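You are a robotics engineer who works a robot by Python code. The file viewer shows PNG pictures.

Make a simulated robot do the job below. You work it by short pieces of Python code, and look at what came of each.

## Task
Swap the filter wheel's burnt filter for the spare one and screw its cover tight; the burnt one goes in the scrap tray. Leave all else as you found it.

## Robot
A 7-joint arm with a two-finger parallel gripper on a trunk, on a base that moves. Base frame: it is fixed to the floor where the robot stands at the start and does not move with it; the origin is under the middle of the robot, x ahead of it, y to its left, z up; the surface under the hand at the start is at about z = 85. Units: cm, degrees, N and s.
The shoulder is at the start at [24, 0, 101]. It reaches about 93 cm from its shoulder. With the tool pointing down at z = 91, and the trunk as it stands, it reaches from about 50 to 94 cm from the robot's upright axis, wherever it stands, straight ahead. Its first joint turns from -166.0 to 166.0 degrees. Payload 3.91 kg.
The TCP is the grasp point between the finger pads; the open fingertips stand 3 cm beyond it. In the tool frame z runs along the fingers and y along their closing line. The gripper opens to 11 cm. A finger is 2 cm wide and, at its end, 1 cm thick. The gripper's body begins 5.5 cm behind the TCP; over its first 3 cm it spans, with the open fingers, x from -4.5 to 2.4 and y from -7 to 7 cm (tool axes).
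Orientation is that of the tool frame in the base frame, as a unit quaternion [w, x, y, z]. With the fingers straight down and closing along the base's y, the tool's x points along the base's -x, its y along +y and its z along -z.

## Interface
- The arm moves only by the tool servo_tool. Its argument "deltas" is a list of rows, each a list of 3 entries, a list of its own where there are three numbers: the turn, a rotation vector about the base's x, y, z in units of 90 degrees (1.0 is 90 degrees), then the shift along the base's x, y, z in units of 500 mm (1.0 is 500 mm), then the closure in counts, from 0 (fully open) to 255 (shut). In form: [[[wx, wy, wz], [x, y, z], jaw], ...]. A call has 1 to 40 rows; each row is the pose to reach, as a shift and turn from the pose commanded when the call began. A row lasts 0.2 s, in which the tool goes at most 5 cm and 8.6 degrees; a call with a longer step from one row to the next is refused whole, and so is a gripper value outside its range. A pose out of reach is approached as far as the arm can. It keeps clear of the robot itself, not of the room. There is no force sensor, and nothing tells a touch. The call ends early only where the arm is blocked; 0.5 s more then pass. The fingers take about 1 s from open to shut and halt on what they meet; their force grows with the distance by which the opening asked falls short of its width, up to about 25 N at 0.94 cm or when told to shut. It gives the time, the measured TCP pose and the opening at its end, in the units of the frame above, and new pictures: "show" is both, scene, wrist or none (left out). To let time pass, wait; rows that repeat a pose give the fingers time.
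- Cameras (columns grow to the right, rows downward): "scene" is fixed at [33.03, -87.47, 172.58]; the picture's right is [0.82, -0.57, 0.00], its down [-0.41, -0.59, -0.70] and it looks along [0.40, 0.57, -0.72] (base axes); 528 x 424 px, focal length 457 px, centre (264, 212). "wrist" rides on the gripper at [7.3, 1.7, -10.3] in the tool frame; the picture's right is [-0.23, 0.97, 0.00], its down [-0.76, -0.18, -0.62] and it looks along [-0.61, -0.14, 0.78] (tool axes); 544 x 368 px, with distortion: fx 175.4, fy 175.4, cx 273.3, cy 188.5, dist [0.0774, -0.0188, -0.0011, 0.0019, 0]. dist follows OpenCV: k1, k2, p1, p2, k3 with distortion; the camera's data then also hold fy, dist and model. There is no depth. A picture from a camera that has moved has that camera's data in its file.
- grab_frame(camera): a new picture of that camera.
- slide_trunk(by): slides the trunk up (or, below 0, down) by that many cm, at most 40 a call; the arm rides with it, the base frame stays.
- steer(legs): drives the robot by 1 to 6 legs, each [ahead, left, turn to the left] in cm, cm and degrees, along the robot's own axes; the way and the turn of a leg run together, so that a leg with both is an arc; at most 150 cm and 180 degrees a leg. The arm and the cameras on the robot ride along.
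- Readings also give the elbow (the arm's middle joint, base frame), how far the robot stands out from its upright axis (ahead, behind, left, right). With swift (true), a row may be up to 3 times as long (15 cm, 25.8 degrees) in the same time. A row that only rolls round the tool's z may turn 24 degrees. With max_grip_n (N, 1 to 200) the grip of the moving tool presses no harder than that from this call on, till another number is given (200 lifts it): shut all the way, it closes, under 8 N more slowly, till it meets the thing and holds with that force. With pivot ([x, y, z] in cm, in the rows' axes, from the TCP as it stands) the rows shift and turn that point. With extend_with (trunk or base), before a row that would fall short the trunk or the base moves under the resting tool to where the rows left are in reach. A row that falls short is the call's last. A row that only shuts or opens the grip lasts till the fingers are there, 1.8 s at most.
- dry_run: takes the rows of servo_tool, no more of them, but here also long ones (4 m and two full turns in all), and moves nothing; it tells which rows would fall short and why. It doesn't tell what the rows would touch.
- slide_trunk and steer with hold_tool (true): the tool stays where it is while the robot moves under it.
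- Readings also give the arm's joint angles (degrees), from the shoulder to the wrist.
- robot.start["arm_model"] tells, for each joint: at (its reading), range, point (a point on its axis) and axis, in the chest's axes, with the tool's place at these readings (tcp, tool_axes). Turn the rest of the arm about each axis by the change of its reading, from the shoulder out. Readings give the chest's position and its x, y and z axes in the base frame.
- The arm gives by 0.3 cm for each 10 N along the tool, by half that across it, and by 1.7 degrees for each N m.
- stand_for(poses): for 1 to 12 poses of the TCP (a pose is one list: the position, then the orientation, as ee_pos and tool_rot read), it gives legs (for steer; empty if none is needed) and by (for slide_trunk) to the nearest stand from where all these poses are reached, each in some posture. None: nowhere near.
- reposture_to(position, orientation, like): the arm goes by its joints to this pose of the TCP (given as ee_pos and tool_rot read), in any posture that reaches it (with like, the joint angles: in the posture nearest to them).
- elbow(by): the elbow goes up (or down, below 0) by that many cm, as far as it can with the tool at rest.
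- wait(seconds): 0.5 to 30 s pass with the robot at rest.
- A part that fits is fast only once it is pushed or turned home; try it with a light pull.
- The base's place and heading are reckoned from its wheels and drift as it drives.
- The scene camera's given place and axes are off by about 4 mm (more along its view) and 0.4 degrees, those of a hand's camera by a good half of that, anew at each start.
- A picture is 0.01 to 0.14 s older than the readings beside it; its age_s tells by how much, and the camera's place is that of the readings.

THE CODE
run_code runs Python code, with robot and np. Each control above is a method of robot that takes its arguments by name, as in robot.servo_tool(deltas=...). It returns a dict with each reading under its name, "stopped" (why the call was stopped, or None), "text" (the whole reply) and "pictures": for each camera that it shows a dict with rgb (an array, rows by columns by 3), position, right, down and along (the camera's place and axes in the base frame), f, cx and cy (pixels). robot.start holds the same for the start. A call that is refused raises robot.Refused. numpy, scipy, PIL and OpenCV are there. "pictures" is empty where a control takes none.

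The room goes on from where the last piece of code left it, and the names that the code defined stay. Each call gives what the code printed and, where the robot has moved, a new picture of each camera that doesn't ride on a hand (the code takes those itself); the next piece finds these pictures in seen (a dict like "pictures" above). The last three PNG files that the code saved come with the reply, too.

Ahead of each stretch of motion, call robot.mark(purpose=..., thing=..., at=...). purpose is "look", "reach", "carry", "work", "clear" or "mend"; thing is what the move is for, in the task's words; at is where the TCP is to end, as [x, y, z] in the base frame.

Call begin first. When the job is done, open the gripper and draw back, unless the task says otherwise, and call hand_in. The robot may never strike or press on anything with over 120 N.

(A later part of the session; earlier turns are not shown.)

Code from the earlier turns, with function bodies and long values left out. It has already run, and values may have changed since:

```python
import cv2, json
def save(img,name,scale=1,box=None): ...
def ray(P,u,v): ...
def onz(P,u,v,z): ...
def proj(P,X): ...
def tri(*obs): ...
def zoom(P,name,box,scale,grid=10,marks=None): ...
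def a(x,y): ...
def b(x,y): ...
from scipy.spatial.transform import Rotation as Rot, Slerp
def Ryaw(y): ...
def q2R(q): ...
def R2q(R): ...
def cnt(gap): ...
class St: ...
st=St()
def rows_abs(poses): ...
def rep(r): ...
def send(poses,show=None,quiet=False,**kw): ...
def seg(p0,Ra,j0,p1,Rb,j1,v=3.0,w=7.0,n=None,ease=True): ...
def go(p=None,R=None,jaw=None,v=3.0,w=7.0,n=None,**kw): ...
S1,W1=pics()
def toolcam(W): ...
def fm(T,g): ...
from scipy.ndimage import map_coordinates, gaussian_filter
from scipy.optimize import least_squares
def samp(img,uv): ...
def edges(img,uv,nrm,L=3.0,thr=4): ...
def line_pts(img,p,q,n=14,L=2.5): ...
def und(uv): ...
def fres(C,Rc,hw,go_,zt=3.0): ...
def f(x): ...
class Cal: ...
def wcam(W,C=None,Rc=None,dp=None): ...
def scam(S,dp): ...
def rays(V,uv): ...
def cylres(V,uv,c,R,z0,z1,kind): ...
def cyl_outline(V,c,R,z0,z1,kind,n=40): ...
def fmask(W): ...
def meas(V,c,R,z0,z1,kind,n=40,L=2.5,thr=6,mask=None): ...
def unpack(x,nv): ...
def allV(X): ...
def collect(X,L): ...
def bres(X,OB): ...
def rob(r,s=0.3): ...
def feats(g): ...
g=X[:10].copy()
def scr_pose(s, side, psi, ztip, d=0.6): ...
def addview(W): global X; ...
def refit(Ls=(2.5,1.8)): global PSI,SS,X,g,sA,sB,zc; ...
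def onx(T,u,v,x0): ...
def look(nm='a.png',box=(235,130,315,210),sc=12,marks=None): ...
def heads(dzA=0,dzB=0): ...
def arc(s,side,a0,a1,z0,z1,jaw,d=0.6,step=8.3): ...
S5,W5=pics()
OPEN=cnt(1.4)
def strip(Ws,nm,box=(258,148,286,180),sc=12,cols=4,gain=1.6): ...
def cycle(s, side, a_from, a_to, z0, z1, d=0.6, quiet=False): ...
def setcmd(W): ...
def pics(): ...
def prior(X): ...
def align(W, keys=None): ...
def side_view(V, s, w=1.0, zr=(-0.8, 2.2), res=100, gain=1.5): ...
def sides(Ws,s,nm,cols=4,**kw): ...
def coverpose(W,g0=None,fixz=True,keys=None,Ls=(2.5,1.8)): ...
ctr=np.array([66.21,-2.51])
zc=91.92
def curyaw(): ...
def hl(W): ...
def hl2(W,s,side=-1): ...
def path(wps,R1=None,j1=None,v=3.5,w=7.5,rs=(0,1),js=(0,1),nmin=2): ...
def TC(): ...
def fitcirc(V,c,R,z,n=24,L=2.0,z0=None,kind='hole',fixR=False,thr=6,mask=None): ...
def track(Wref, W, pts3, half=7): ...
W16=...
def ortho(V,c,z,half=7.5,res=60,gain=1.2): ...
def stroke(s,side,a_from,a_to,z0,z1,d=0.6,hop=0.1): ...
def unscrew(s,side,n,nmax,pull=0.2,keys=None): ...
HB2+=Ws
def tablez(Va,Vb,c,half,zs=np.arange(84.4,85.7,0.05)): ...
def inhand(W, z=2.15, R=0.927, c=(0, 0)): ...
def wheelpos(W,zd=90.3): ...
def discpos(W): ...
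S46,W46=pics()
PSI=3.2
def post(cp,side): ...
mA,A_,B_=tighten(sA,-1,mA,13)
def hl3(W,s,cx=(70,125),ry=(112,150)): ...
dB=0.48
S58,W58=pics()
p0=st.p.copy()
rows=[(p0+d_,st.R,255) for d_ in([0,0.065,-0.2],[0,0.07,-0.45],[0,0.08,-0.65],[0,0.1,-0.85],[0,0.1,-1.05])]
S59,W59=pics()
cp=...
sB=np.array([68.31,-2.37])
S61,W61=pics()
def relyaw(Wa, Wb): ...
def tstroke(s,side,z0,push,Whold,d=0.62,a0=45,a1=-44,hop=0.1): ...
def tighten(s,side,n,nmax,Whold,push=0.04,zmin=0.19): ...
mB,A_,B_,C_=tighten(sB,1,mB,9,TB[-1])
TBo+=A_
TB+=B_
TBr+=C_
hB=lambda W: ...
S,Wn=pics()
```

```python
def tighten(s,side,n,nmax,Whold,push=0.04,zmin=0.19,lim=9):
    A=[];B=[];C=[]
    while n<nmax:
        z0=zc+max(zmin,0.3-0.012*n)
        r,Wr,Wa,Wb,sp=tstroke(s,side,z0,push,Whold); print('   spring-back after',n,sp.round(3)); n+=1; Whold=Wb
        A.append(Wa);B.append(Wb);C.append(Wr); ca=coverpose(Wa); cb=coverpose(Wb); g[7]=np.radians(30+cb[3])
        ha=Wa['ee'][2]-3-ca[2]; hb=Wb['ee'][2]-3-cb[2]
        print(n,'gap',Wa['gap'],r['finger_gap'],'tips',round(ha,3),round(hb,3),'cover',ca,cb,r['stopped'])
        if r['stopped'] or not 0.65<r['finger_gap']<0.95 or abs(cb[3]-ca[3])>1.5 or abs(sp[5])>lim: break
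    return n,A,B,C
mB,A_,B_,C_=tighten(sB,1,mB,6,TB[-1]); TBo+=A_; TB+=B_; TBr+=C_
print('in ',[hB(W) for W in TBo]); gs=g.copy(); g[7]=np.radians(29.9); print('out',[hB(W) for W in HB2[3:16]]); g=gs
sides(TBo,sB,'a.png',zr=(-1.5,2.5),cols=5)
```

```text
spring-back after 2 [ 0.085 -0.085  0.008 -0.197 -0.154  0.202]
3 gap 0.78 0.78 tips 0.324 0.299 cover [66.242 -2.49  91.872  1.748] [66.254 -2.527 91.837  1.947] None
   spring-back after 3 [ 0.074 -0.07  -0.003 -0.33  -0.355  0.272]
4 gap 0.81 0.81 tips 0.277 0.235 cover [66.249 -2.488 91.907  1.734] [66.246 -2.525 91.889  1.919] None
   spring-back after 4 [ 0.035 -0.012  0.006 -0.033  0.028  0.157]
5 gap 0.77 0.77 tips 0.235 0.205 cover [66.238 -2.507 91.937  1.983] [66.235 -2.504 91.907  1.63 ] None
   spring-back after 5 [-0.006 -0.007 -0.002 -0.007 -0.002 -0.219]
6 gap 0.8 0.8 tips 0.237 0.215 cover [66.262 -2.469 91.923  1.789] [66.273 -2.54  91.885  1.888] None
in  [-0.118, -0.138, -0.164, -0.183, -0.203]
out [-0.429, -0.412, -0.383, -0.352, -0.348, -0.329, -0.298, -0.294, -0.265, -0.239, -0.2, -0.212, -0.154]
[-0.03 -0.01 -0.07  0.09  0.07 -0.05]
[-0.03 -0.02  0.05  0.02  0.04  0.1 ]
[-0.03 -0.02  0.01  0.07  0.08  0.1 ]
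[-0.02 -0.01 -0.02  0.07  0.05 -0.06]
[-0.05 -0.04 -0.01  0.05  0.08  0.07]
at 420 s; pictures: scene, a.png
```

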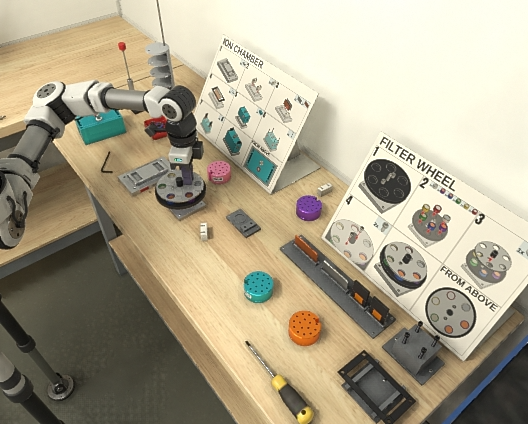

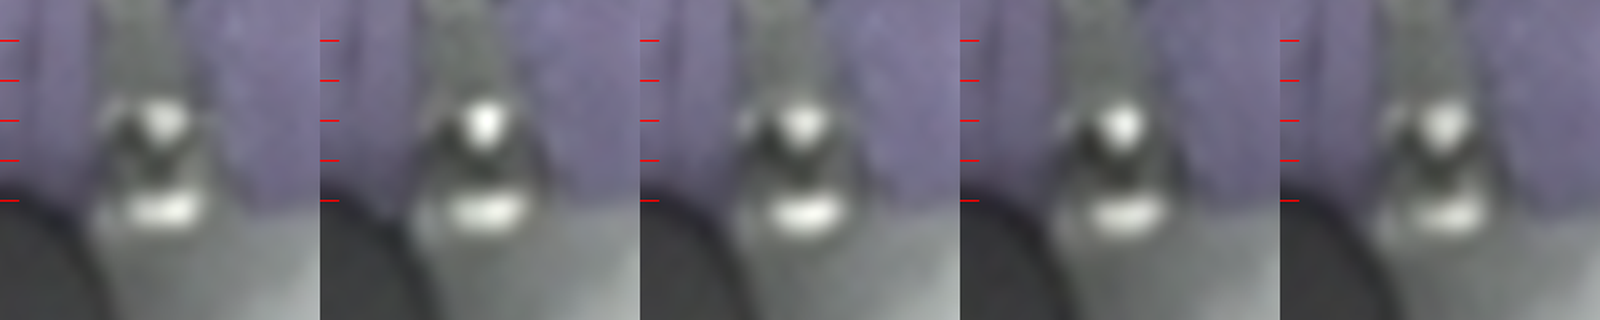

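```python
def tstroke(s,side,z0,push,Whold,d=0.62,a0=45,a1=-44,hop=0.1):
    back=arc(s,side,curyaw()-PSI,a0,z0,z0,OPEN,d,step=8.45)
    back=[(p+[0,0,hop if i<len(back)-1 else 0],R,j) for i,(p,R,j) in enumerate(back)]
    r=send([(st.p,st.R,OPEN)]+back+[(back[-1][0],back[-1][1],255)],quiet=True); S,Wa=pics()
    r=send(arc(s,side,a0,a1,z0-push,z0-push-0.02,255,d),quiet=True); S,Wb=pics()
    return r,Wa,Wb
def tighten(s,side,n,nmax,h,push=0.03,zmin=0.19):
    A=[];B=[]
    while n<nmax:
        z0=zc+max(zmin,0.3-0.012*n)
        r,Wa,Wb=tstroke(s,side,z0,push,None); n+=1
        A.append(Wa);B.append(Wb); ca=coverpose(Wa); cb=coverpose(Wb); g[7]=np.radians(30+0.5*(ca[3]+cb[3]))
        ha=Wa['ee'][2]-3-ca[2]; hb=Wb['ee'][2]-3-cb[2]
        print(n,'head before',h(Wa),'gap',Wa['gap'],r['finger_gap'],'tips',round(ha,3),round(hb-ha,3),'cover',ca,cb,r['stopped'])
        if r['stopped'] or not 0.65<r['finger_gap']<0.95 or abs(cb[3]-ca[3])>1.5: break
    return n,A,B
hB=lambda W:hl3(W,sB,cx=(80,130),ry=(122,165))
mB,A_,B_=tighten(sB,1,mB,18,hB); TBo+=A_; TB+=B_
sides(A_,sB,'a.png',zr=(-1.5,2.5),cols=4)
```

```text
7 head before -0.238 gap 0.8 0.8 tips 0.209 -0.011 cover [66.237 -2.483 91.939  1.741] [66.251 -2.518 91.9    1.731] None
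8 head before -0.257 gap 0.8 0.8 tips 0.236 -0.029 cover [66.2   -2.538 91.9    1.755] [66.202 -2.489 91.879  1.994] None
9 head before -0.27 gap 0.8 0.8 tips 0.224 -0.034 cover [66.191 -2.549 91.9    1.78 ] [66.189 -2.464 91.884  1.75 ] None
10 head before -0.283 gap 0.8 0.8 tips 0.184 -0.029 cover [66.235 -2.503 91.928  1.824] [66.236 -2.502 91.907  1.711] None
11 head before -0.309 gap 0.8 0.8 tips 0.182 -0.02 cover [66.268 -2.463 91.928  1.749] [66.272 -2.529 91.898  1.522] None
12 head before -0.352 gap 0.77 0.75 tips 0.287 -0.012 cover [66.246 -2.482 91.823  1.794] [66.252 -2.524 91.785  1.757] None
13 head before -0.35 gap 0.78 0.8 tips 0.201 -0.035 cover [66.208 -2.528 91.909  1.677] [66.202 -2.491 91.894  1.817] None
14 head before -0.388 gap 0.77 0.76 tips 0.189 -0.013 cover [66.236 -2.513 91.921  1.774] [66.241 -2.501 91.884  1.85 ] None
15 head before -0.396 gap 0.76 0.76 tips 0.217 0.009 cover [66.236 -2.495 91.893  1.73 ] [66.244 -2.516 91.834  1.853] None
16 head before -0.407 gap 0.77 0.77 tips 0.235 -0.01 cover [66.253 -2.488 91.875  1.956] [66.265 -2.529 91.835  1.887] None
17 head before -0.416 gap 0.77 0.78 tips 0.233 -0.017 cover [66.246 -2.486 91.877  1.773] [66.17  -2.451 91.844  1.834] None
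18 head before -0.406 gap 0.78 0.73 tips 0.208 0.008 cover [66.229 -2.521 91.902  1.935] [66.221 -2.504 91.844  1.62 ] None
[-0.03 -0.03 -0.02 -0.   -0.01  0.02]
[0.01 0.02 0.02 0.06 0.06 0.02]
[ 0.02  0.04  0.02  0.    0.07 -0.  ]
[-0.02 -0.01 -0.01  0.06  0.08 -0.02]
[-0.05 -0.05 -0.01  0.07  0.07  0.03]
[-0.03 -0.03  0.09 -0.01  0.07 -0.01]
[0.   0.02 0.01 0.02 0.02 0.07]
[-0.02 -0.01 -0.01  0.1   0.07  0.  ]
[-0.02 -0.02  0.03  0.04  0.04  0.03]
[-0.04 -0.03  0.04  0.06  0.08 -0.11]
[-0.03 -0.03  0.04  0.07  0.04  0.01]
[-0.01  0.    0.01  0.08  0.06 -0.1 ]
at 498 s; pictures: scene, a.png
```

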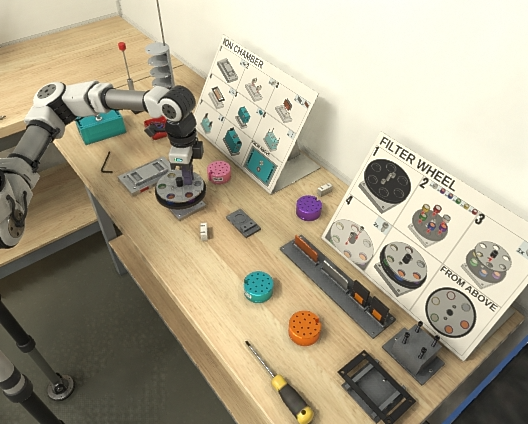

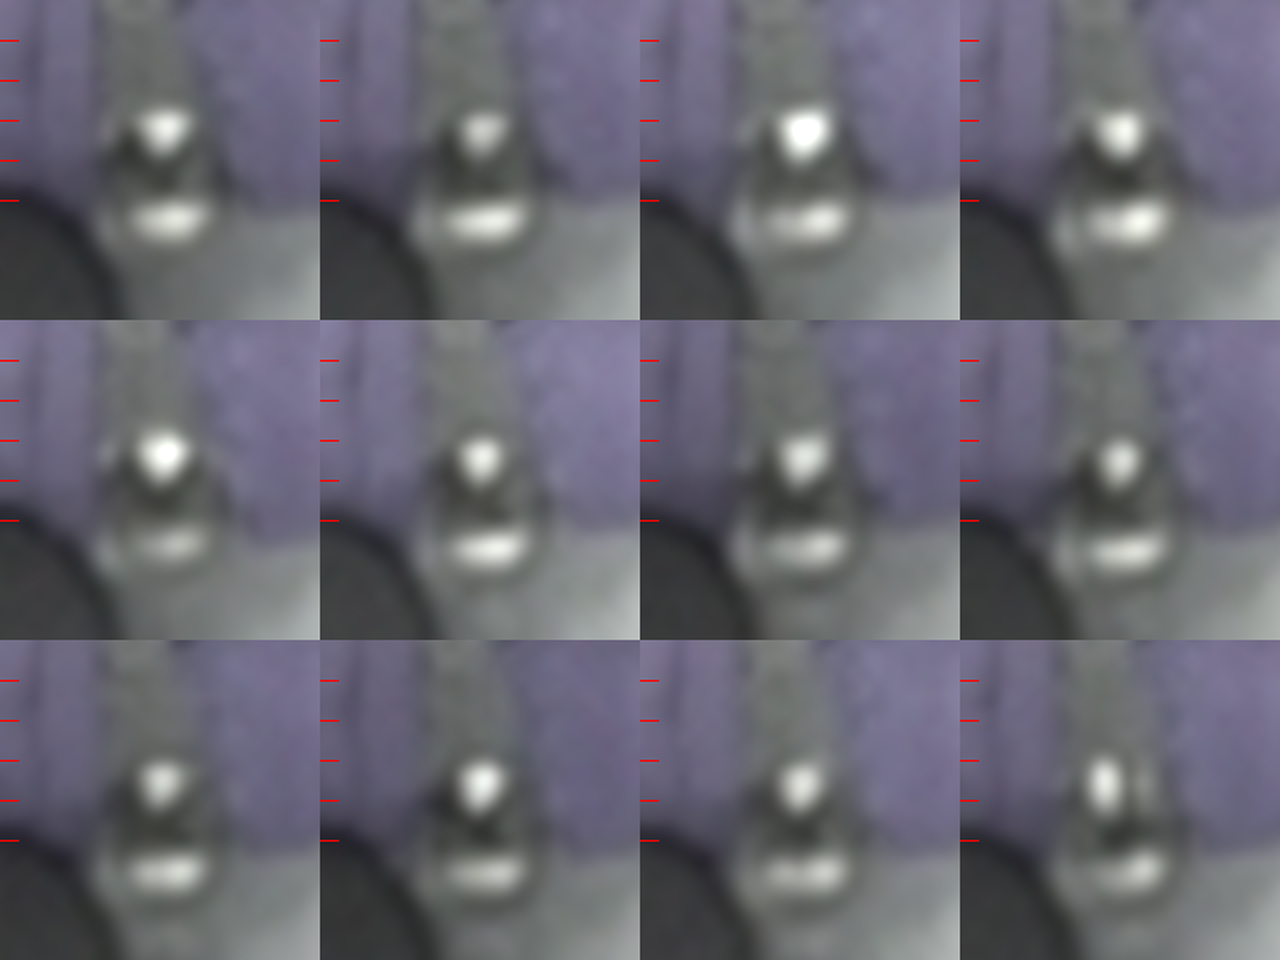

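```python
r,Wa,Wb=tstroke(sB,1,zc+0.14,0.0,None); mB+=1; TBo.append(Wa); TB.append(Wb)
ca=coverpose(Wa); cb=coverpose(Wb); print('head',hB(Wa),Wa['gap'],r['finger_gap'],ca,cb,Wa['ee'][2]-3-ca[2],Wb['ee'][2]-3-cb[2])
sides(TBo[-5:]+TB[-5:],sB,'a.png',zr=(-1.5,2.5),cols=5,gain=1.7)
```

```text
head -0.425 0.74 0.74 [66.215 -2.516 91.883  1.751] [66.174 -2.458 91.833  1.623] 0.1770000000000067 0.20700000000000784
[-0.02 -0.02  0.03  0.04  0.04  0.03]
[-0.04 -0.03  0.04  0.06  0.08 -0.11]
[-0.03 -0.03  0.04  0.07  0.04  0.01]
[-0.01  0.    0.01  0.08  0.06 -0.1 ]
[-0.    0.    0.03  0.04  0.03  0.02]
[-0.03  0.    0.08  0.02  0.02 -0.05]
[-0.05  0.01  0.08  0.03  0.05 -0.07]
[ 0.04 -0.06  0.07 -0.02  0.01 -0.03]
[-0.01 -0.    0.07  0.02  0.02  0.09]
[ 0.04 -0.05  0.09 -0.02  0.01  0.1 ]
at 504 s; pictures: scene, a.png
```

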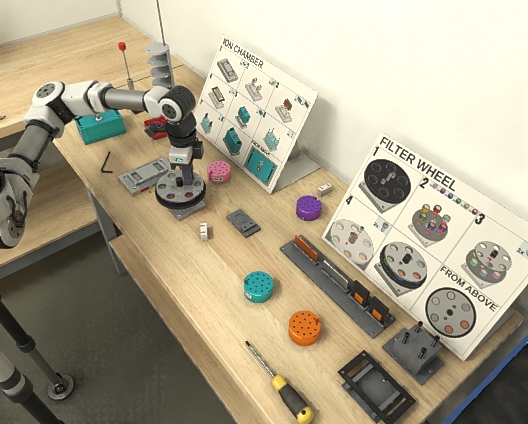

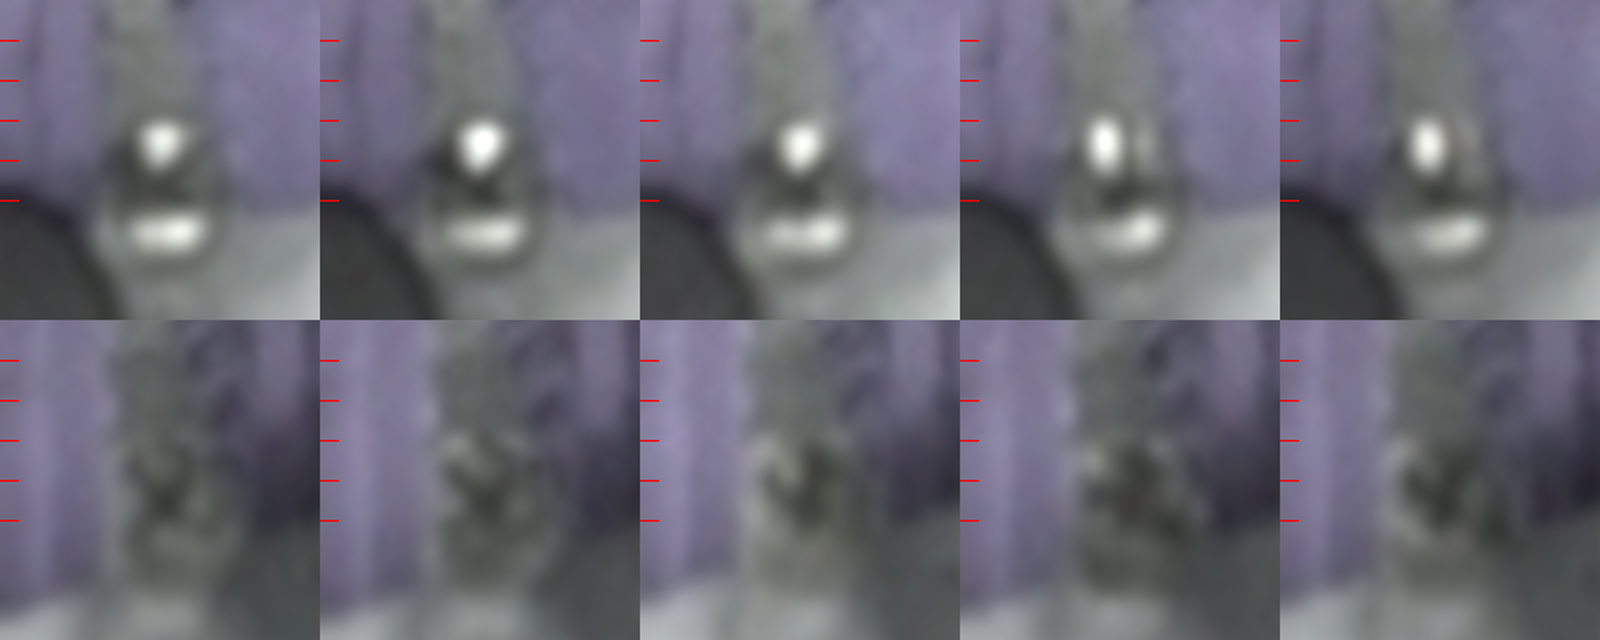

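```python
def nip(s,side,ztip,ang=45):
    r,Wa,Wb=tstroke(s,side,ztip,0.0,None,a1=45-ang,hop=0.16)
    back=arc(s,side,45-ang,45,ztip+0.15,ztip+0.15,OPEN,0.62)
    r2=send([(st.p,st.R,OPEN)]+back,quiet=True); S,Wc=pics()
    for W in(Wa,Wb,Wc):
        c=coverpose(W); print('gap',W['gap'],'tips',round(W['ee'][2]-3-c[2],3),c)
    return Wa,Wb,Wc
NB=nip(sB,1,zc+0.04)
gs=g.copy()
ims=[]
for W,a_ in((HB2[0],32.25),(TBo[-3],31.8),(TBo[-1],31.8),(NB[0],31.8),(NB[2],31.8)):
    c=coverpose(W,np.r_[g[:7],np.radians(a_),g[8:]]); ims.append(ortho(wcam(W),post(np.r_[c[:3],3.25],1),c[2]+0.33,half=0.75,res=200,gain=1.4))
save(np.hstack(ims),'a.png')
```

```text
gap 0.8 tips 0.118 [66.232 -2.5   91.842  1.951]
gap 0.81 tips 0.105 [66.176 -2.468 91.835  0.445]
gap 1.41 tips 0.183 [66.187 -2.399 91.927  0.877]
at 511 s; pictures: scene, a.png
```

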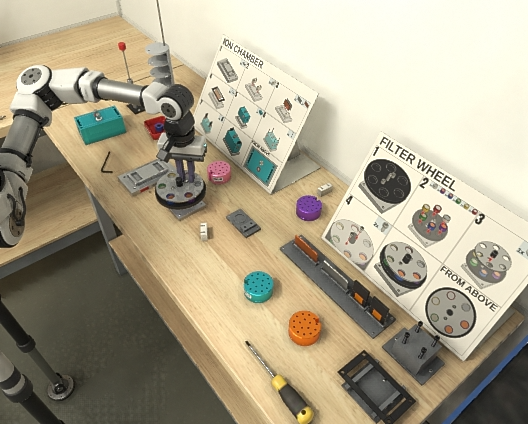

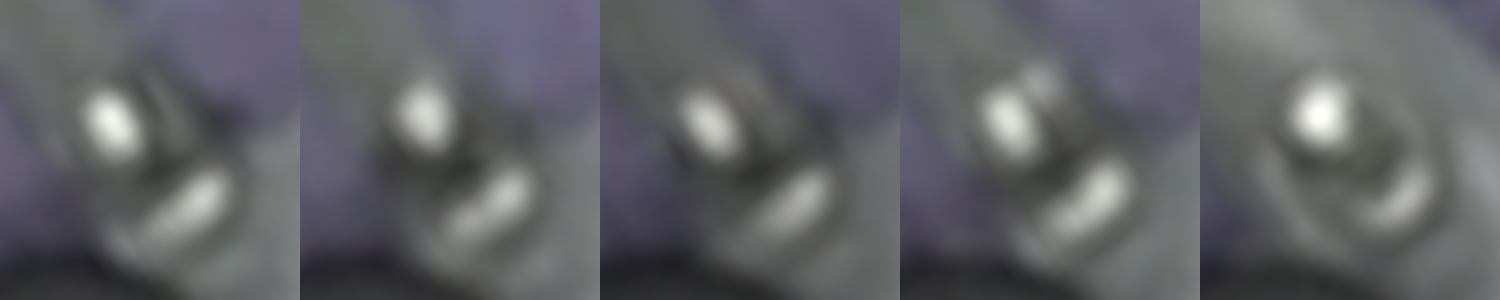

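```python
g[7]=np.radians(30.8)
def headpic(W,side,gain=1.4):
    c=coverpose(W,Ls=(4,2.5,1.8)); V=wcam(W)
    return ortho(V,post(np.r_[c[:3],3.25],side),c[2]+0.33,half=0.75,res=200,gain=gain)
def nip2(s,side,ztip,ang=45):
    p,R=scr_pose(s,side,PSI+45,ztip,0.62); p=p-st.bias
    r=send([(p,R,OPEN),(p,R,255)],quiet=True); S,Wa=pics()
    r=send(arc(s,side,45,45-ang,ztip,ztip,255,0.62),quiet=True); S,Wb=pics()
    back=arc(s,side,45-ang,45,ztip+0.12,ztip+0.12,OPEN,0.62)
    r2=send([(st.p,st.R,OPEN)]+back,quiet=True); S,Wc=pics()
    for W in(Wa,Wb,Wc):
        c=coverpose(W,Ls=(4,2.5,1.8)); print('gap',W['gap'],'tips',round(W['ee'][2]-3-c[2],3),c)
    return Wa,Wb,Wc
NB2=nip2(sB,1,zc+0.08)
save(np.vstack([np.hstack([headpic(W,1) for W in N]) for N in(NB,NB2)]),'a.png')
```

```text
gap 0.8 tips 0.113 [66.192 -2.474 91.887  1.02 ]
gap 0.8 tips 0.118 [66.176 -2.477 91.882  0.545]
gap 1.4 tips 0.194 [66.15  -2.412 91.926  1.005]
at 516 s; pictures: scene, a.png
```

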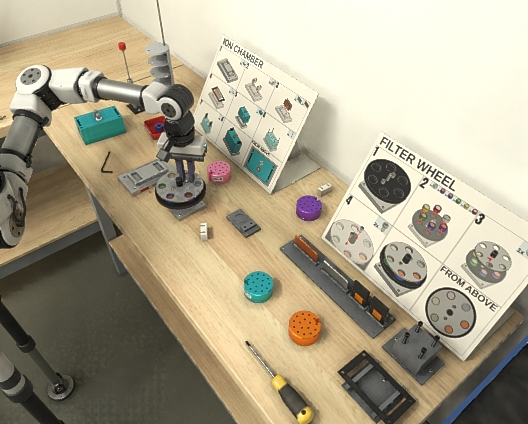

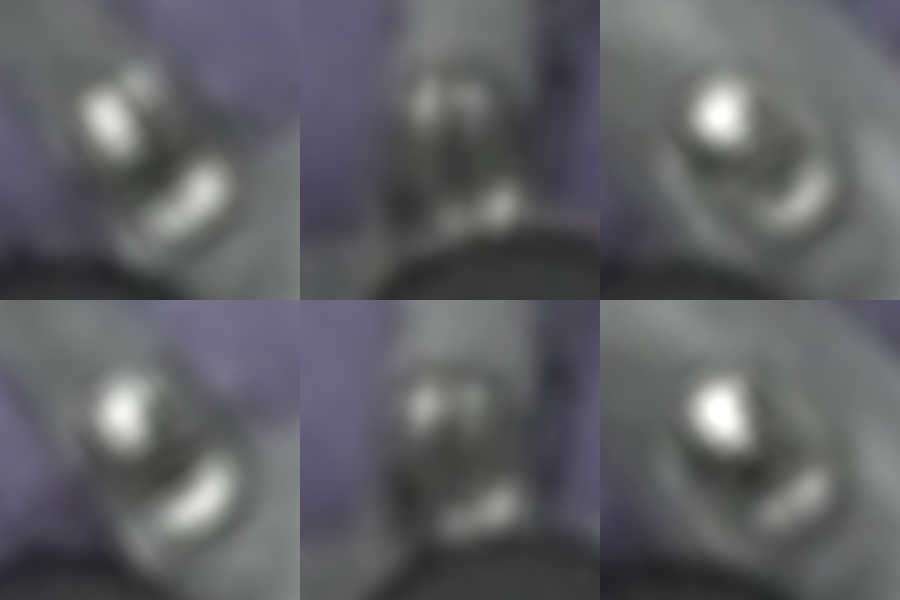

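```python
NB3=nip2(sB,1,zc+0.07)
save(np.vstack([np.hstack([headpic(W,1) for W in N]) for N in(NB,NB2,NB3)]),'a.png')
```

```text
gap 0.79 tips 0.121 [66.203 -2.464 91.869  1.039]
gap 0.79 tips 0.115 [66.178 -2.466 91.875  0.401]
gap 1.41 tips 0.205 [66.126 -2.414 91.905  0.634]
at 521 s; pictures: scene, a.png
```

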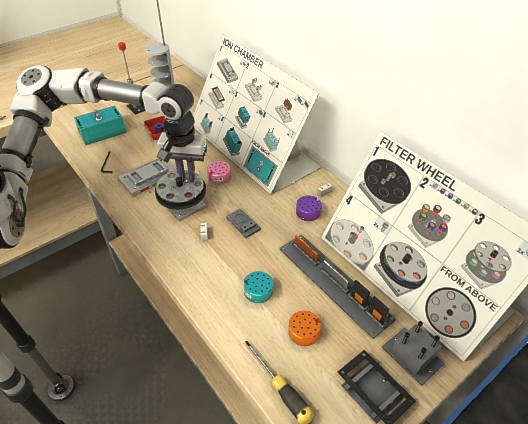

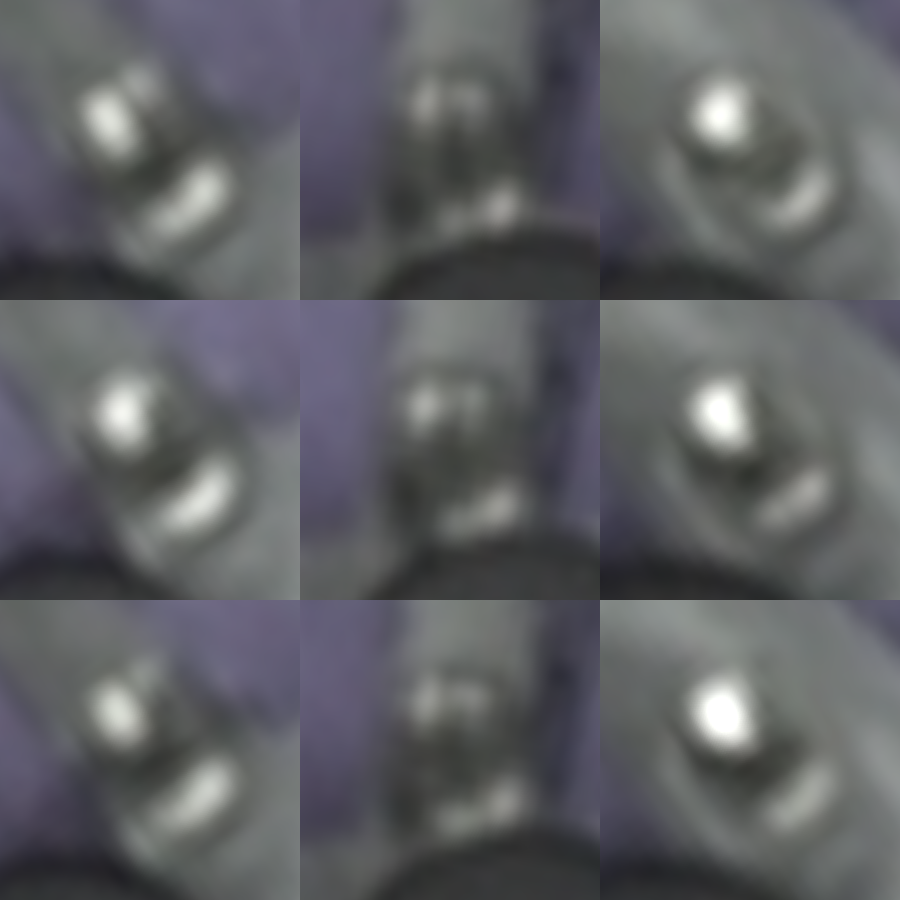

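```python
def cover_vs_wheel(W,a0=None):
    gg=g.copy()
    if a0 is not None: gg[7]=np.radians(30+a0)
    c=coverpose(W,gg,Ls=(4,2.5,1.8)); V=wcam(W); m=fmask(W); zg=c[2]-0.52; out=[]
    v=np.array([c[0],c[1],3.2])
    for L in(2.5,1.6):
        E=[]
        for k in(2,3,4,1):
            t=np.radians(v[2]+30+60*k); f_=v[:2]+4.616*np.array([np.cos(t),np.sin(t)])
            e=meas(V,f_,.925,zg,zg,'hole',n=40,L=L,thr=8,mask=m)
            if len(e):
                t=np.radians(c[3]+30+60*k); w_=c[:2]+4.616*np.array([np.cos(t),np.sin(t)])
                e=e[cylres(V,e,w_,1.078,c[2]-.3,c[2],'hole')<-1.3]
            if len(e): E.append((k,e))
        def f(v): return rob(np.concatenate([cylres(V,e,v[:2]+4.616*np.array([np.cos(np.radians(v[2]+30+60*k)),np.sin(np.radians(v[2]+30+60*k))]),.925,zg,zg,'hole') for k,e in E]))
        v=least_squares(f,v).x
    return (c[:2]-v[:2]).round(3),round(c[3]-v[2],2),[len(e) for k,e in E]
for W,a0,nm in((W1,3.2,'start'),(W5,3.2,'first stroke'),(W16,2.1,'B tight, A out'),(HB2[0],2.2,''),(W46,3.2,'refitted'),(NB[0],1.9,''),(NB[2],.9,''),(NB2[2],.9,''),(NB3[2],.7,'now')): print(nm,cover_vs_wheel(W,a0))
save(np.hstack([ortho(wcam(W),ctr,zc,res=42) for W in(HB2[0],NB3[2])]),'a.png')
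```

```text
start (array([ 0.106, -0.062]), np.float64(-1.39), [11, 13, 7])
first stroke (array([0.007, 0.013]), np.float64(0.22), [8, 17, 17])
B tight, A out (array([ 0.021, -0.02 ]), np.float64(-0.94), [19, 15, 6, 24])
 (array([ 0.045, -0.017]), np.float64(-0.89), [19, 29, 23, 12])
refitted (array([ 0.06, -0.09]), np.float64(-0.89), [19, 19, 15, 8])
 (array([ 0.028, -0.018]), np.float64(-1.44), [19, 22, 25, 14])
 (array([0.009, 0.017]), np.float64(-2.21), [19, 21, 26, 16])
 (array([-0.   ,  0.029]), np.float64(-2.39), [17, 20, 25, 16])
now (array([-0.003,  0.023]), np.float64(-2.41), [18, 21, 24, 16])
at 521 s; pictures: a.png
```

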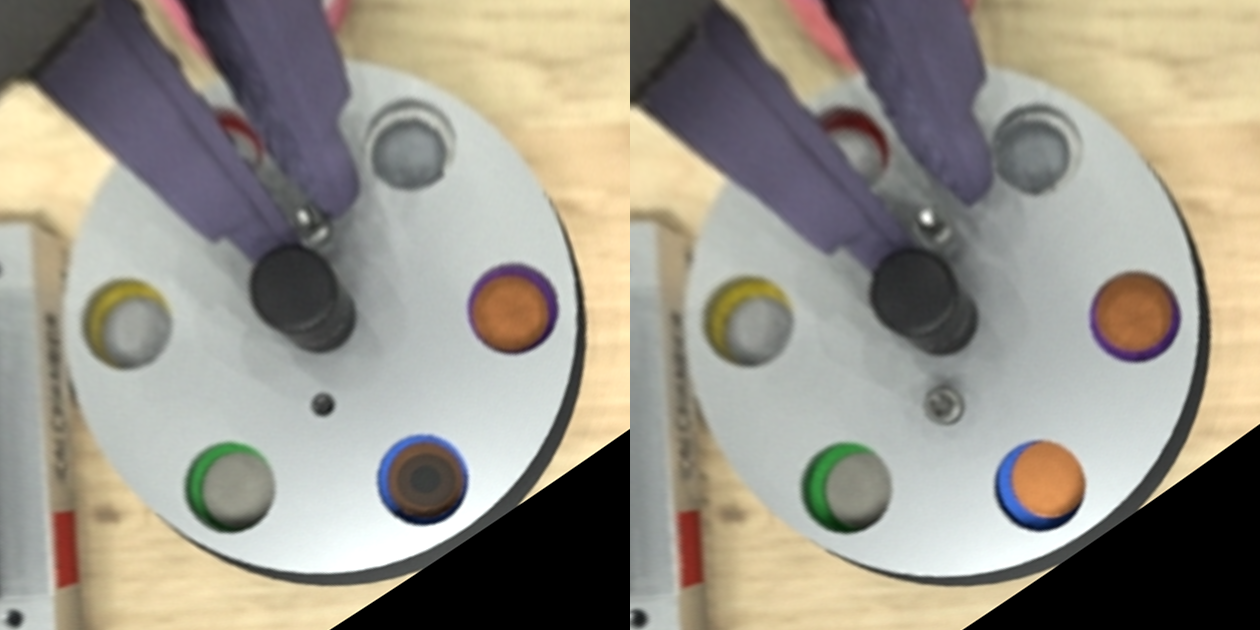

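```python
pk=np.r_[66.20,-2.48,zc+3.8]-st.bias
robot.mark(purpose='mend',thing='cover',at=list(map(float,pk)))
rows=path([st.p+[0,0,1.6],st.p+[-0.3,-0.15,2.5],pk+[0.3,0.12,1.8],pk+[0,0,1.0],pk],st.R,cnt(2.8),v=1.3,js=(0.2,0.55))
r=send(rows); S,W62=pics(); c=coverpose(W62); print(c,cover_vs_wheel(W62,.8))
p1=np.r_[c[:2]+[0.01,-0.015],st.p[2]]
r=send([(p1,st.R,st.jaw),(p1,st.R,255)],max_grip_n=12,quiet=True)
r=go(R=Rot.from_euler('z',2.5,degrees=True)*st.R,n=2)
S,W63=pics(); print(coverpose(W63,np.r_[g[:7],np.radians(32.5),g[8:]],Ls=(4,2.5,1.8)),cover_vs_wheel(W63,2.5))
save(np.hstack([ortho(wcam(W),ctr,zc,res=42) for W in(W62,W63)]),'a.png')
```

```text
t 522.8 pos [66.37, -2.6, 95.69] err [ 0.17 -0.12 -0.07] rpy [ 0.21 -0.09 48.16] rerr [ 0.21  0.09 -0.04] gap 2.75 stop None q [-57.2, 108.9, 78.2, 114.1, 68.0, 92.8, 72.5]
[66.038 -2.431 91.903  0.771] (array([-0.007,  0.004]), np.float64(-2.67), [18, 20, 15])
t 525.1 pos [66.11, -2.56, 95.79] err [ 0.06 -0.11  0.03] rpy [-0.1  -0.21 50.31] rerr [ 0.1  -0.21 -0.39] gap 1.79 stop None q [-57.8, 109.7, 78.6, 114.7, 67.6, 91.6, 70.4]
[66.066 -2.408 91.887  1.128] (array([-0.007, -0.   ]), np.float64(-2.66), [18, 20, 12])
at 525 s; pictures: scene, a.png
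```

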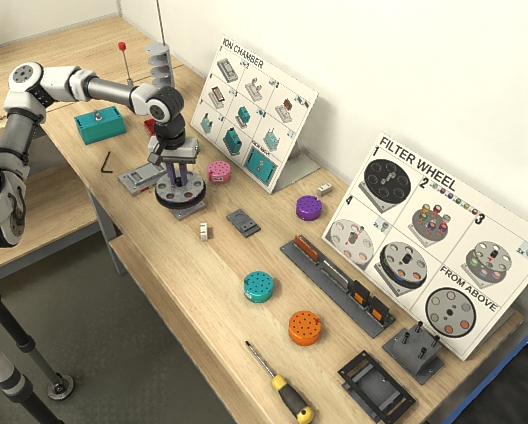

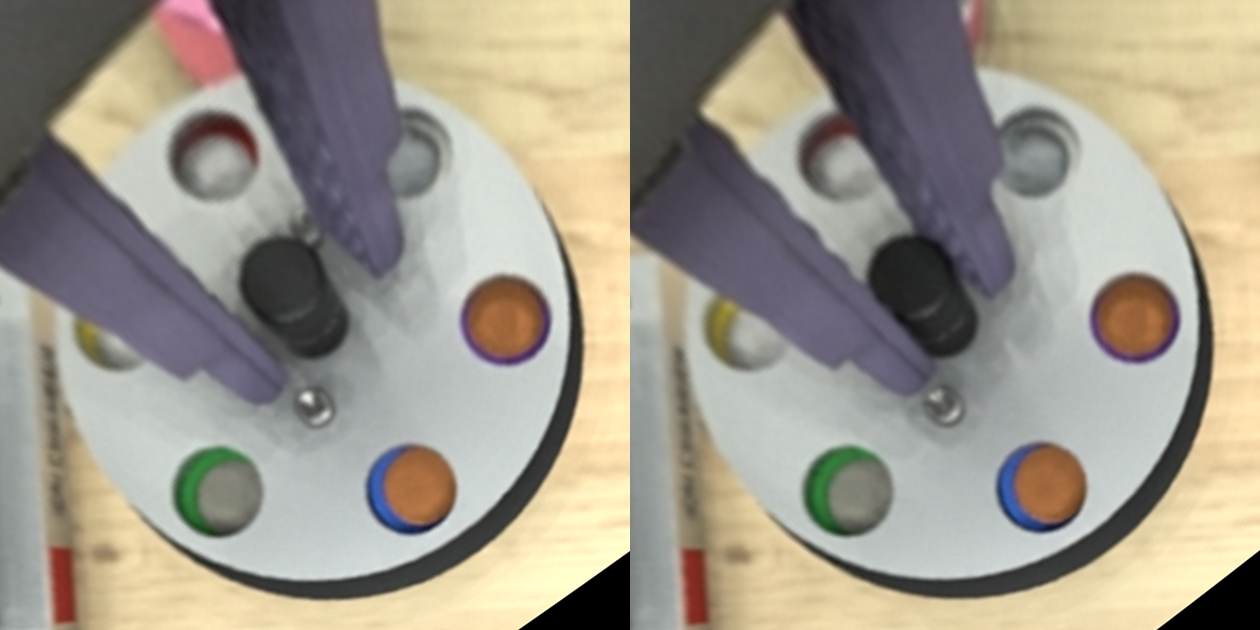

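```python
def to_screw(s,side,ang,ztip,d=0.62,v=1.3):
    p,R=scr_pose(s,side,PSI+ang,ztip,d); p=p-st.bias; top=zc+2.1+3.45
    a_=np.r_[st.p[:2],max(top-0.8,st.p[2]+0.3)]; mid=np.r_[(st.p[:2]+p[:2])/2,top+0.35]; b_=np.r_[p[:2],top-0.6]
    rows1=path([a_,np.r_[st.p[:2]*.85+p[:2]*.15,top+.1],mid,np.r_[p[:2],top]],R,OPEN if st.jaw>=OPEN-1 else st.jaw,v=v,rs=(0.3,1))
    return rows1,p,R
r=send([(st.p,st.R,cnt(2.8))],max_grip_n=200,quiet=True)
p,R=scr_pose(sB,1,PSI-15,zc+0.10,0.62); p=p-st.bias
robot.mark(purpose='mend',thing='far cover screw',at=list(map(float,p)))
top=zc+5.6
r=send(path([np.r_[st.p[:2],top-0.5],np.r_[st.p[:2]*.7+p[:2]*.3,top+0.3],np.r_[p[:2],top]],R,OPEN,v=1.5,rs=(0.15,1),js=(0.5,1)),quiet=True)
S,W=pics(); c=coverpose(W,Ls=(4,2.5,1.8)); print(c)
sBv=post(np.r_[c[:3],3.25],1); print(sBv,sB)
p,R=scr_pose(0.5*(sBv+sB),1,PSI-15,zc+0.10,0.62); p=p-st.bias
r=go(p,R,v=1.1,quiet=True); S,W=pics(); c=coverpose(W,Ls=(4,2.5,1.8)); print(c,'tips',W['ee'][2]-3-c[2],post(np.r_[c[:3],3.25],1))
zoom(wcam(W),'a.png',(240,130,305,190),12,grid=5)
```

```text
[66.138 -2.516 91.851  0.685]
[68.23462251 -2.39694515] [68.31 -2.37]
[66.113 -2.533 91.914  0.782] tips 0.10599999999999454 [68.20962251 -2.41394515]
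at 530 s; pictures: scene, a.png
```

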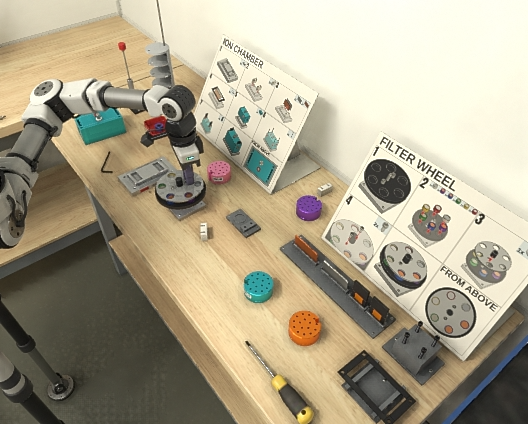

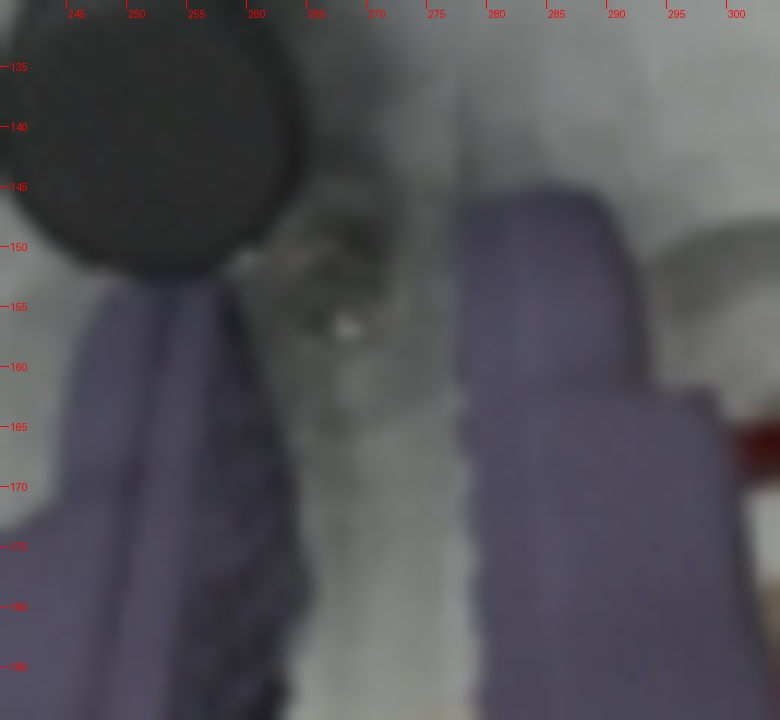

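```python
sB=np.array([68.22,-2.41])
p,R=scr_pose(sB,1,PSI-15,zc+0.10,0.62); p=p-st.bias
r=send([(p,R,OPEN),(p,R,255)]+arc(sB,1,-15,45,zc+0.10,zc+0.12,255,0.62))
S,W64=pics(); c=coverpose(W64,Ls=(4,2.5,1.8)); print(c,cover_vs_wheel(W64,c[3]))
pk=np.r_[c[:2],zc+3.8]-st.bias
robot.mark(purpose='mend',thing='cover',at=list(map(float,pk)))
r=send([(st.p,st.R,OPEN)],quiet=True)
rows=path([st.p+[0,0,1.6],st.p+[-0.3,-0.15,2.6],pk+[0.3,0.12,1.85],pk+[0,0,1.0],pk],st.R,cnt(2.8),v=1.3,js=(0.2,0.55))
r=send(rows); S,W65=pics(); c=coverpose(W65,Ls=(4,2.5,1.8)); cw=cover_vs_wheel(W65,c[3]); print(c,cw)
p1=np.r_[c[:2]-cw[0]*0,st.p[2]]
r=send([(p1,st.R,st.jaw),(p1,st.R,255)],max_grip_n=12,quiet=True)
turn=3.25-c[3]
r=go(R=Rot.from_euler('z',turn,degrees=True)*st.R,n=2)
S,W66=pics(); c=coverpose(W66,np.r_[g[:7],np.radians(32.5),g[8:]],Ls=(4,2.5,1.8)); print(turn,c,cover_vs_wheel(W66,c[3]))
save(np.hstack([ortho(wcam(W),ctr,zc,res=42) for W in(W65,W66)]),'a.png')
```

```text
t 532.8 pos [68.57, -1.82, 94.97] err [-0.06  0.13 -0.11] rpy [-0.15 -0.06 48.16] rerr [-0.06 -0.15 -0.04] gap 0.78 stop None q [-55.5, 107.4, 79.7, 110.2, 70.2, 93.3, 75.0]
[66.168 -2.509 91.925  2.753] (array([ 0.012, -0.022]), np.float64(-0.77), [20, 37, 24, 7])
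t 535.2 pos [66.12, -2.7, 95.75] err [-0.05 -0.19 -0.01] rpy [-0.15 -0.06 48.26] rerr [-0.06 -0.15  0.06] gap 2.79 stop None q [-57.2, 108.2, 77.4, 114.4, 68.4, 93.5, 71.9]
[66.168 -2.439 91.828  2.391] (array([ 0.011, -0.029]), np.float64(-0.72), [18, 25, 18])
t 538.0 pos [66.08, -2.49, 95.69] err [-0.09 -0.05 -0.07] rpy [ 0.06 -0.15 48.77] rerr [ 0.15 -0.06 -0.28] gap 1.78 stop None q [-57.4, 108.1, 77.5, 114.4, 68.5, 93.4, 71.5]
0.859 [66.142 -2.464 91.908  2.845] (array([ 0.016, -0.033]), np.float64(-0.79), [19, 25, 20])
at 538 s; pictures: scene, a.png
```

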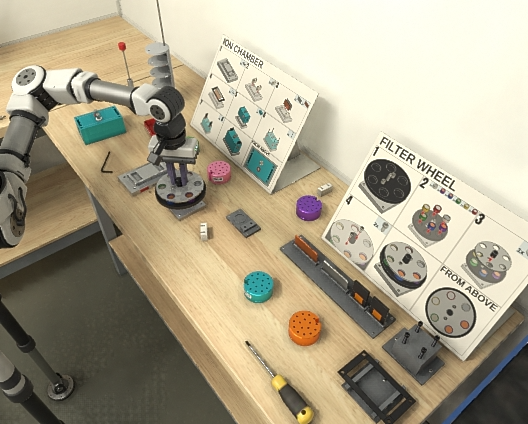

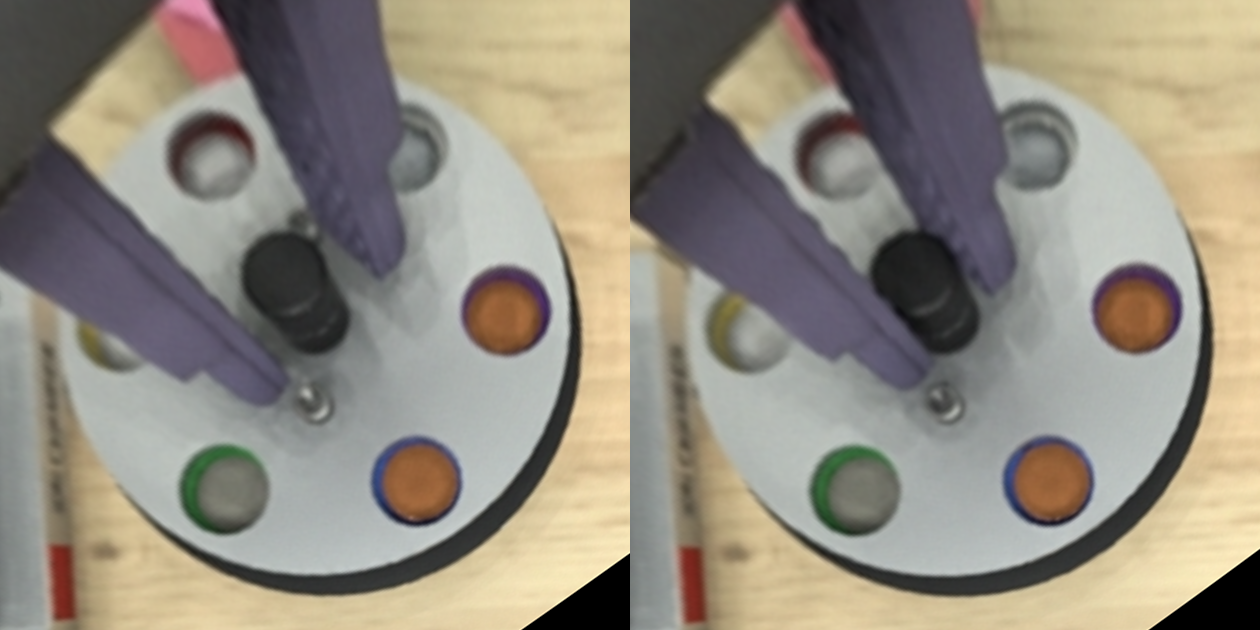

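```python
g[7]=np.radians(32.5); g[:2]=[66.16,-2.48]
r=send([(st.p,st.R,cnt(2.8))],max_grip_n=200,quiet=True)
sA=np.array([64.07,-2.61])
p,R=scr_pose(sA,-1,PSI+45,zc+0.2,0.62); p=p-st.bias
robot.mark(purpose='reach',thing='near cover screw',at=list(map(float,p)))
r=send(path([np.r_[st.p[:2],top-0.6],np.r_[st.p[:2]*.75+p[:2]*.25,top+0.3],np.r_[p[:2],top]],R,OPEN,v=1.5,js=(0.5,1)),quiet=True)
S,W=pics(); c=coverpose(W,Ls=(4,2.5,1.8)); sAv=post(np.r_[c[:3],3.25],-1); print(c,sAv)
sA=0.5*(sA+sAv)
p,R=scr_pose(sA,-1,PSI+45,zc+0.2,0.62); p=p-st.bias
r=go(p,R,v=1.1,quiet=True); S,W=pics(); c=coverpose(W,Ls=(4,2.5,1.8)); sAv=post(np.r_[c[:3],3.25],-1); print(c,'tips',W['ee'][2]-3-c[2],sAv,sA)
zoom(wcam(W),'a.png',(245,135,300,190),12,grid=5)
```

```text
[66.172 -2.494 91.914  2.336] [64.07537749 -2.61305485]
[66.211 -2.481 91.918  2.31 ] tips 0.20199999999999818 [64.11437749 -2.60005485] [64.07268875 -2.61152743]
at 541 s; pictures: scene, a.png
```

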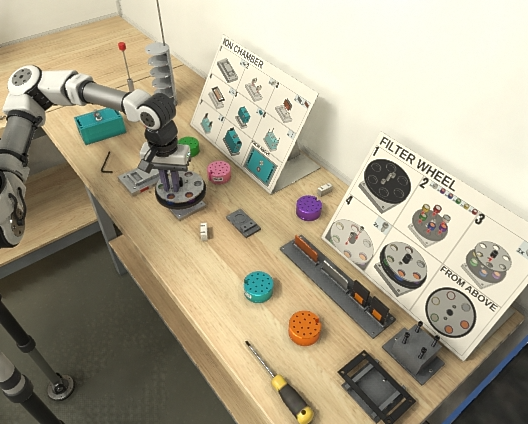

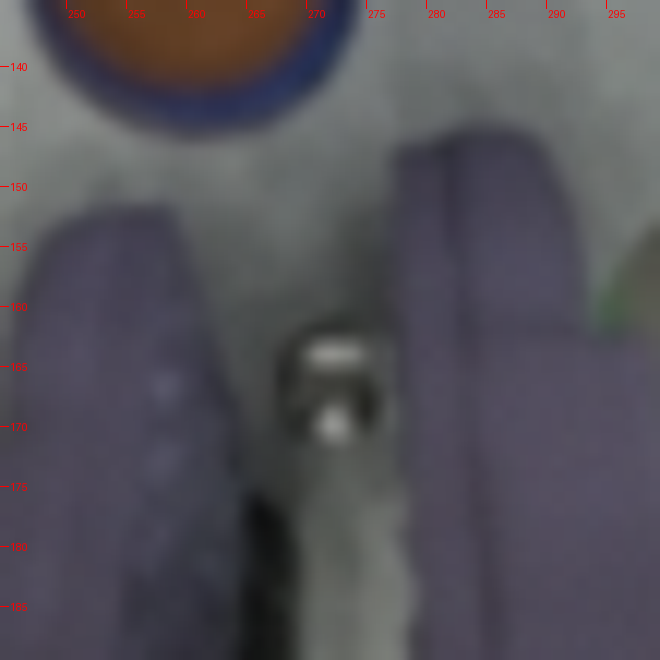

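```python
robot.mark(purpose='work',thing='near cover screw',at=list(map(float,scr_pose(sA,-1,PSI-44,zc+.14)[0])))
def tipsof(W):
    c=coverpose(W,Ls=(3,1.8)); return W['ee'][2]-3-c[2],c
def cstroke(s,side,target,ang,lo,hi,back=True):
    S,Wo=pics(); h,c=tipsof(Wo); s[:]=0.6*s+0.4*post(np.r_[c[:3],3.25],side)
    zt=st.p[2]+st.bias[2]-3
    if abs(h-target)>0.015: zt+=target-h
    p,R=scr_pose(s,side,PSI+45,zt,0.62); p=p-st.bias
    r=send([(p,R,OPEN),(p,R,255)],quiet=True); S,Wa=pics(); ha,ca=tipsof(Wa)
    if not lo<=ha<=hi:
        print('  grip height off',round(ha,3)); return None,Wo,Wa,None
    r=send(arc(s,side,45,45-ang,zt,zt-0.01,255,0.62),quiet=True); S,Wb=pics(); hb,cb=tipsof(Wb)
    print('gap',Wa['gap'],Wb['gap'],'tips',round(h,3),round(ha,3),round(hb-ha,3),'cover',ca,cb,'vs wheel',cover_vs_wheel(Wa,ca[3])[1],r['stopped'])
    if back:
        rows=arc(s,side,45-ang,45,zt,zt+0.02,OPEN,0.62); rows=[(p+[0,0,0.13 if i<len(rows)-1 else 0],R,j) for i,(p,R,j) in enumerate(rows)]
        send([(st.p,st.R,OPEN)]+rows,quiet=True)
    return r,Wo,Wa,Wb
FA=[]
for tgt_ in(0.19,0.18,0.165):
    o=cstroke(sA,-1,tgt_,89,0.135,0.25); FA.append(o)
    if o[0] is None: break
    mA+=1
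S,Wo=pics()
print([hl3(o[2],sA) for o in FA])
save(np.hstack([headpic(o[1],-1,1.7) for o in FA]+[headpic(Wo,-1,1.7)]),'a.png')
```

```text
gap 0.73 0.72 tips 0.2 0.224 -0.012 cover [66.185 -2.539 91.896  2.313] [66.19  -2.534 91.898  2.328] vs wheel -0.21 None
gap 0.72 0.72 tips 0.265 0.212 0.007 cover [66.158 -2.572 91.843  2.31 ] [66.169 -2.53  91.826  2.463] vs wheel -0.41 None
  grip height off 0.11
[-0.143, -0.195, -0.196]
at 556 s; pictures: scene, a.png
```

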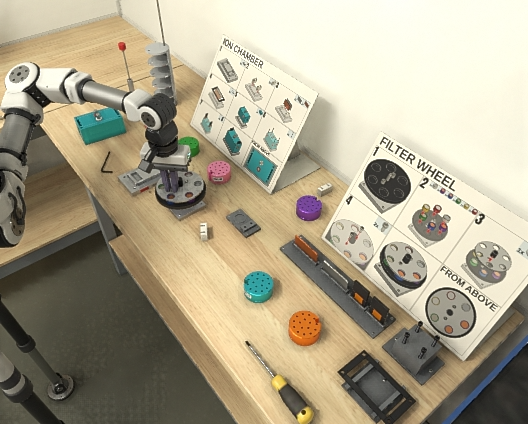

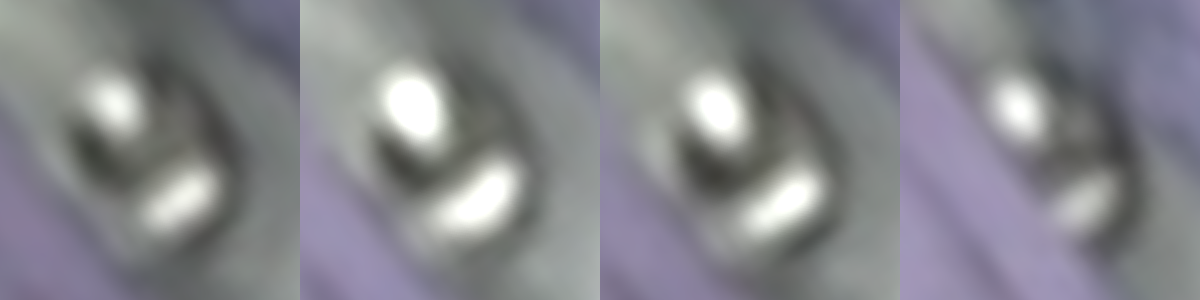

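```python
zt=st.p[2]+st.bias[2]-3
r=send(arc(sA,-1,45,0,zt+0.03,zt+0.03,255,0.62),quiet=True); S,Wb=pics(); print(Wb['gap'],tipsof(Wb))
rows=arc(sA,-1,0,45,zt+0.03,zt+0.05,OPEN,0.62); rows=[(p+[0,0,0.1 if i<len(rows)-1 else 0],R,j) for i,(p,R,j) in enumerate(rows)]
send([(st.p,st.R,OPEN)]+rows,quiet=True)
o=cstroke(sA,-1,0.15,89,0.12,0.19); FA.append(o)
S,Wo=pics()
save(np.hstack([headpic(o[1],-1,1.5) for o in FA]+[headpic(Wo,-1,1.5)]),'a.png'); print([hl3(o[2],sA) for o in FA])
```

```text
0.76 (np.float64(0.17100000000000648), array([66.201, -2.554, 91.897,  2.222]))
gap 0.8 0.81 tips 0.173 0.129 0.013 cover [66.171 -2.548 91.936  2.481] [66.173 -2.567 91.913  2.198] vs wheel -0.44 None
[-0.127, -0.179, -0.181, -0.183]
at 566 s; pictures: scene, a.png
```

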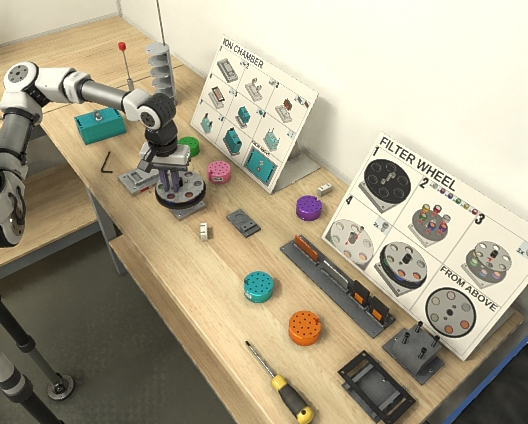

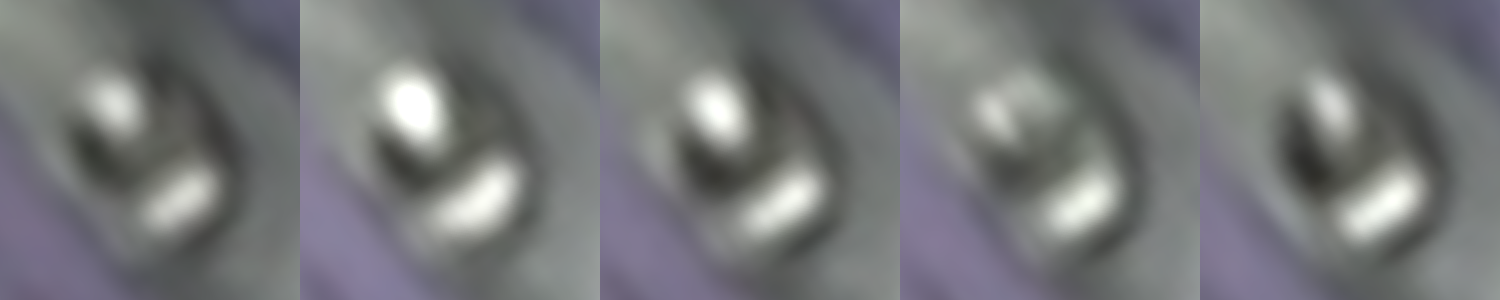

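```python
o=cstroke(sA,-1,0.14,45,0.095,0.165); FA.append(o)
S,Wo=pics()
save(np.hstack([headpic(o[1],-1,1.5) for o in FA[2:]]+[headpic(Wo,-1,1.5)]),'a.png')
```

```text
gap 0.77 0.74 tips 0.169 0.161 0.024 cover [66.178 -2.583 91.895  2.292] [66.189 -2.582 91.861  2.096] vs wheel -0.63 None
at 570 s; pictures: scene, a.png
```

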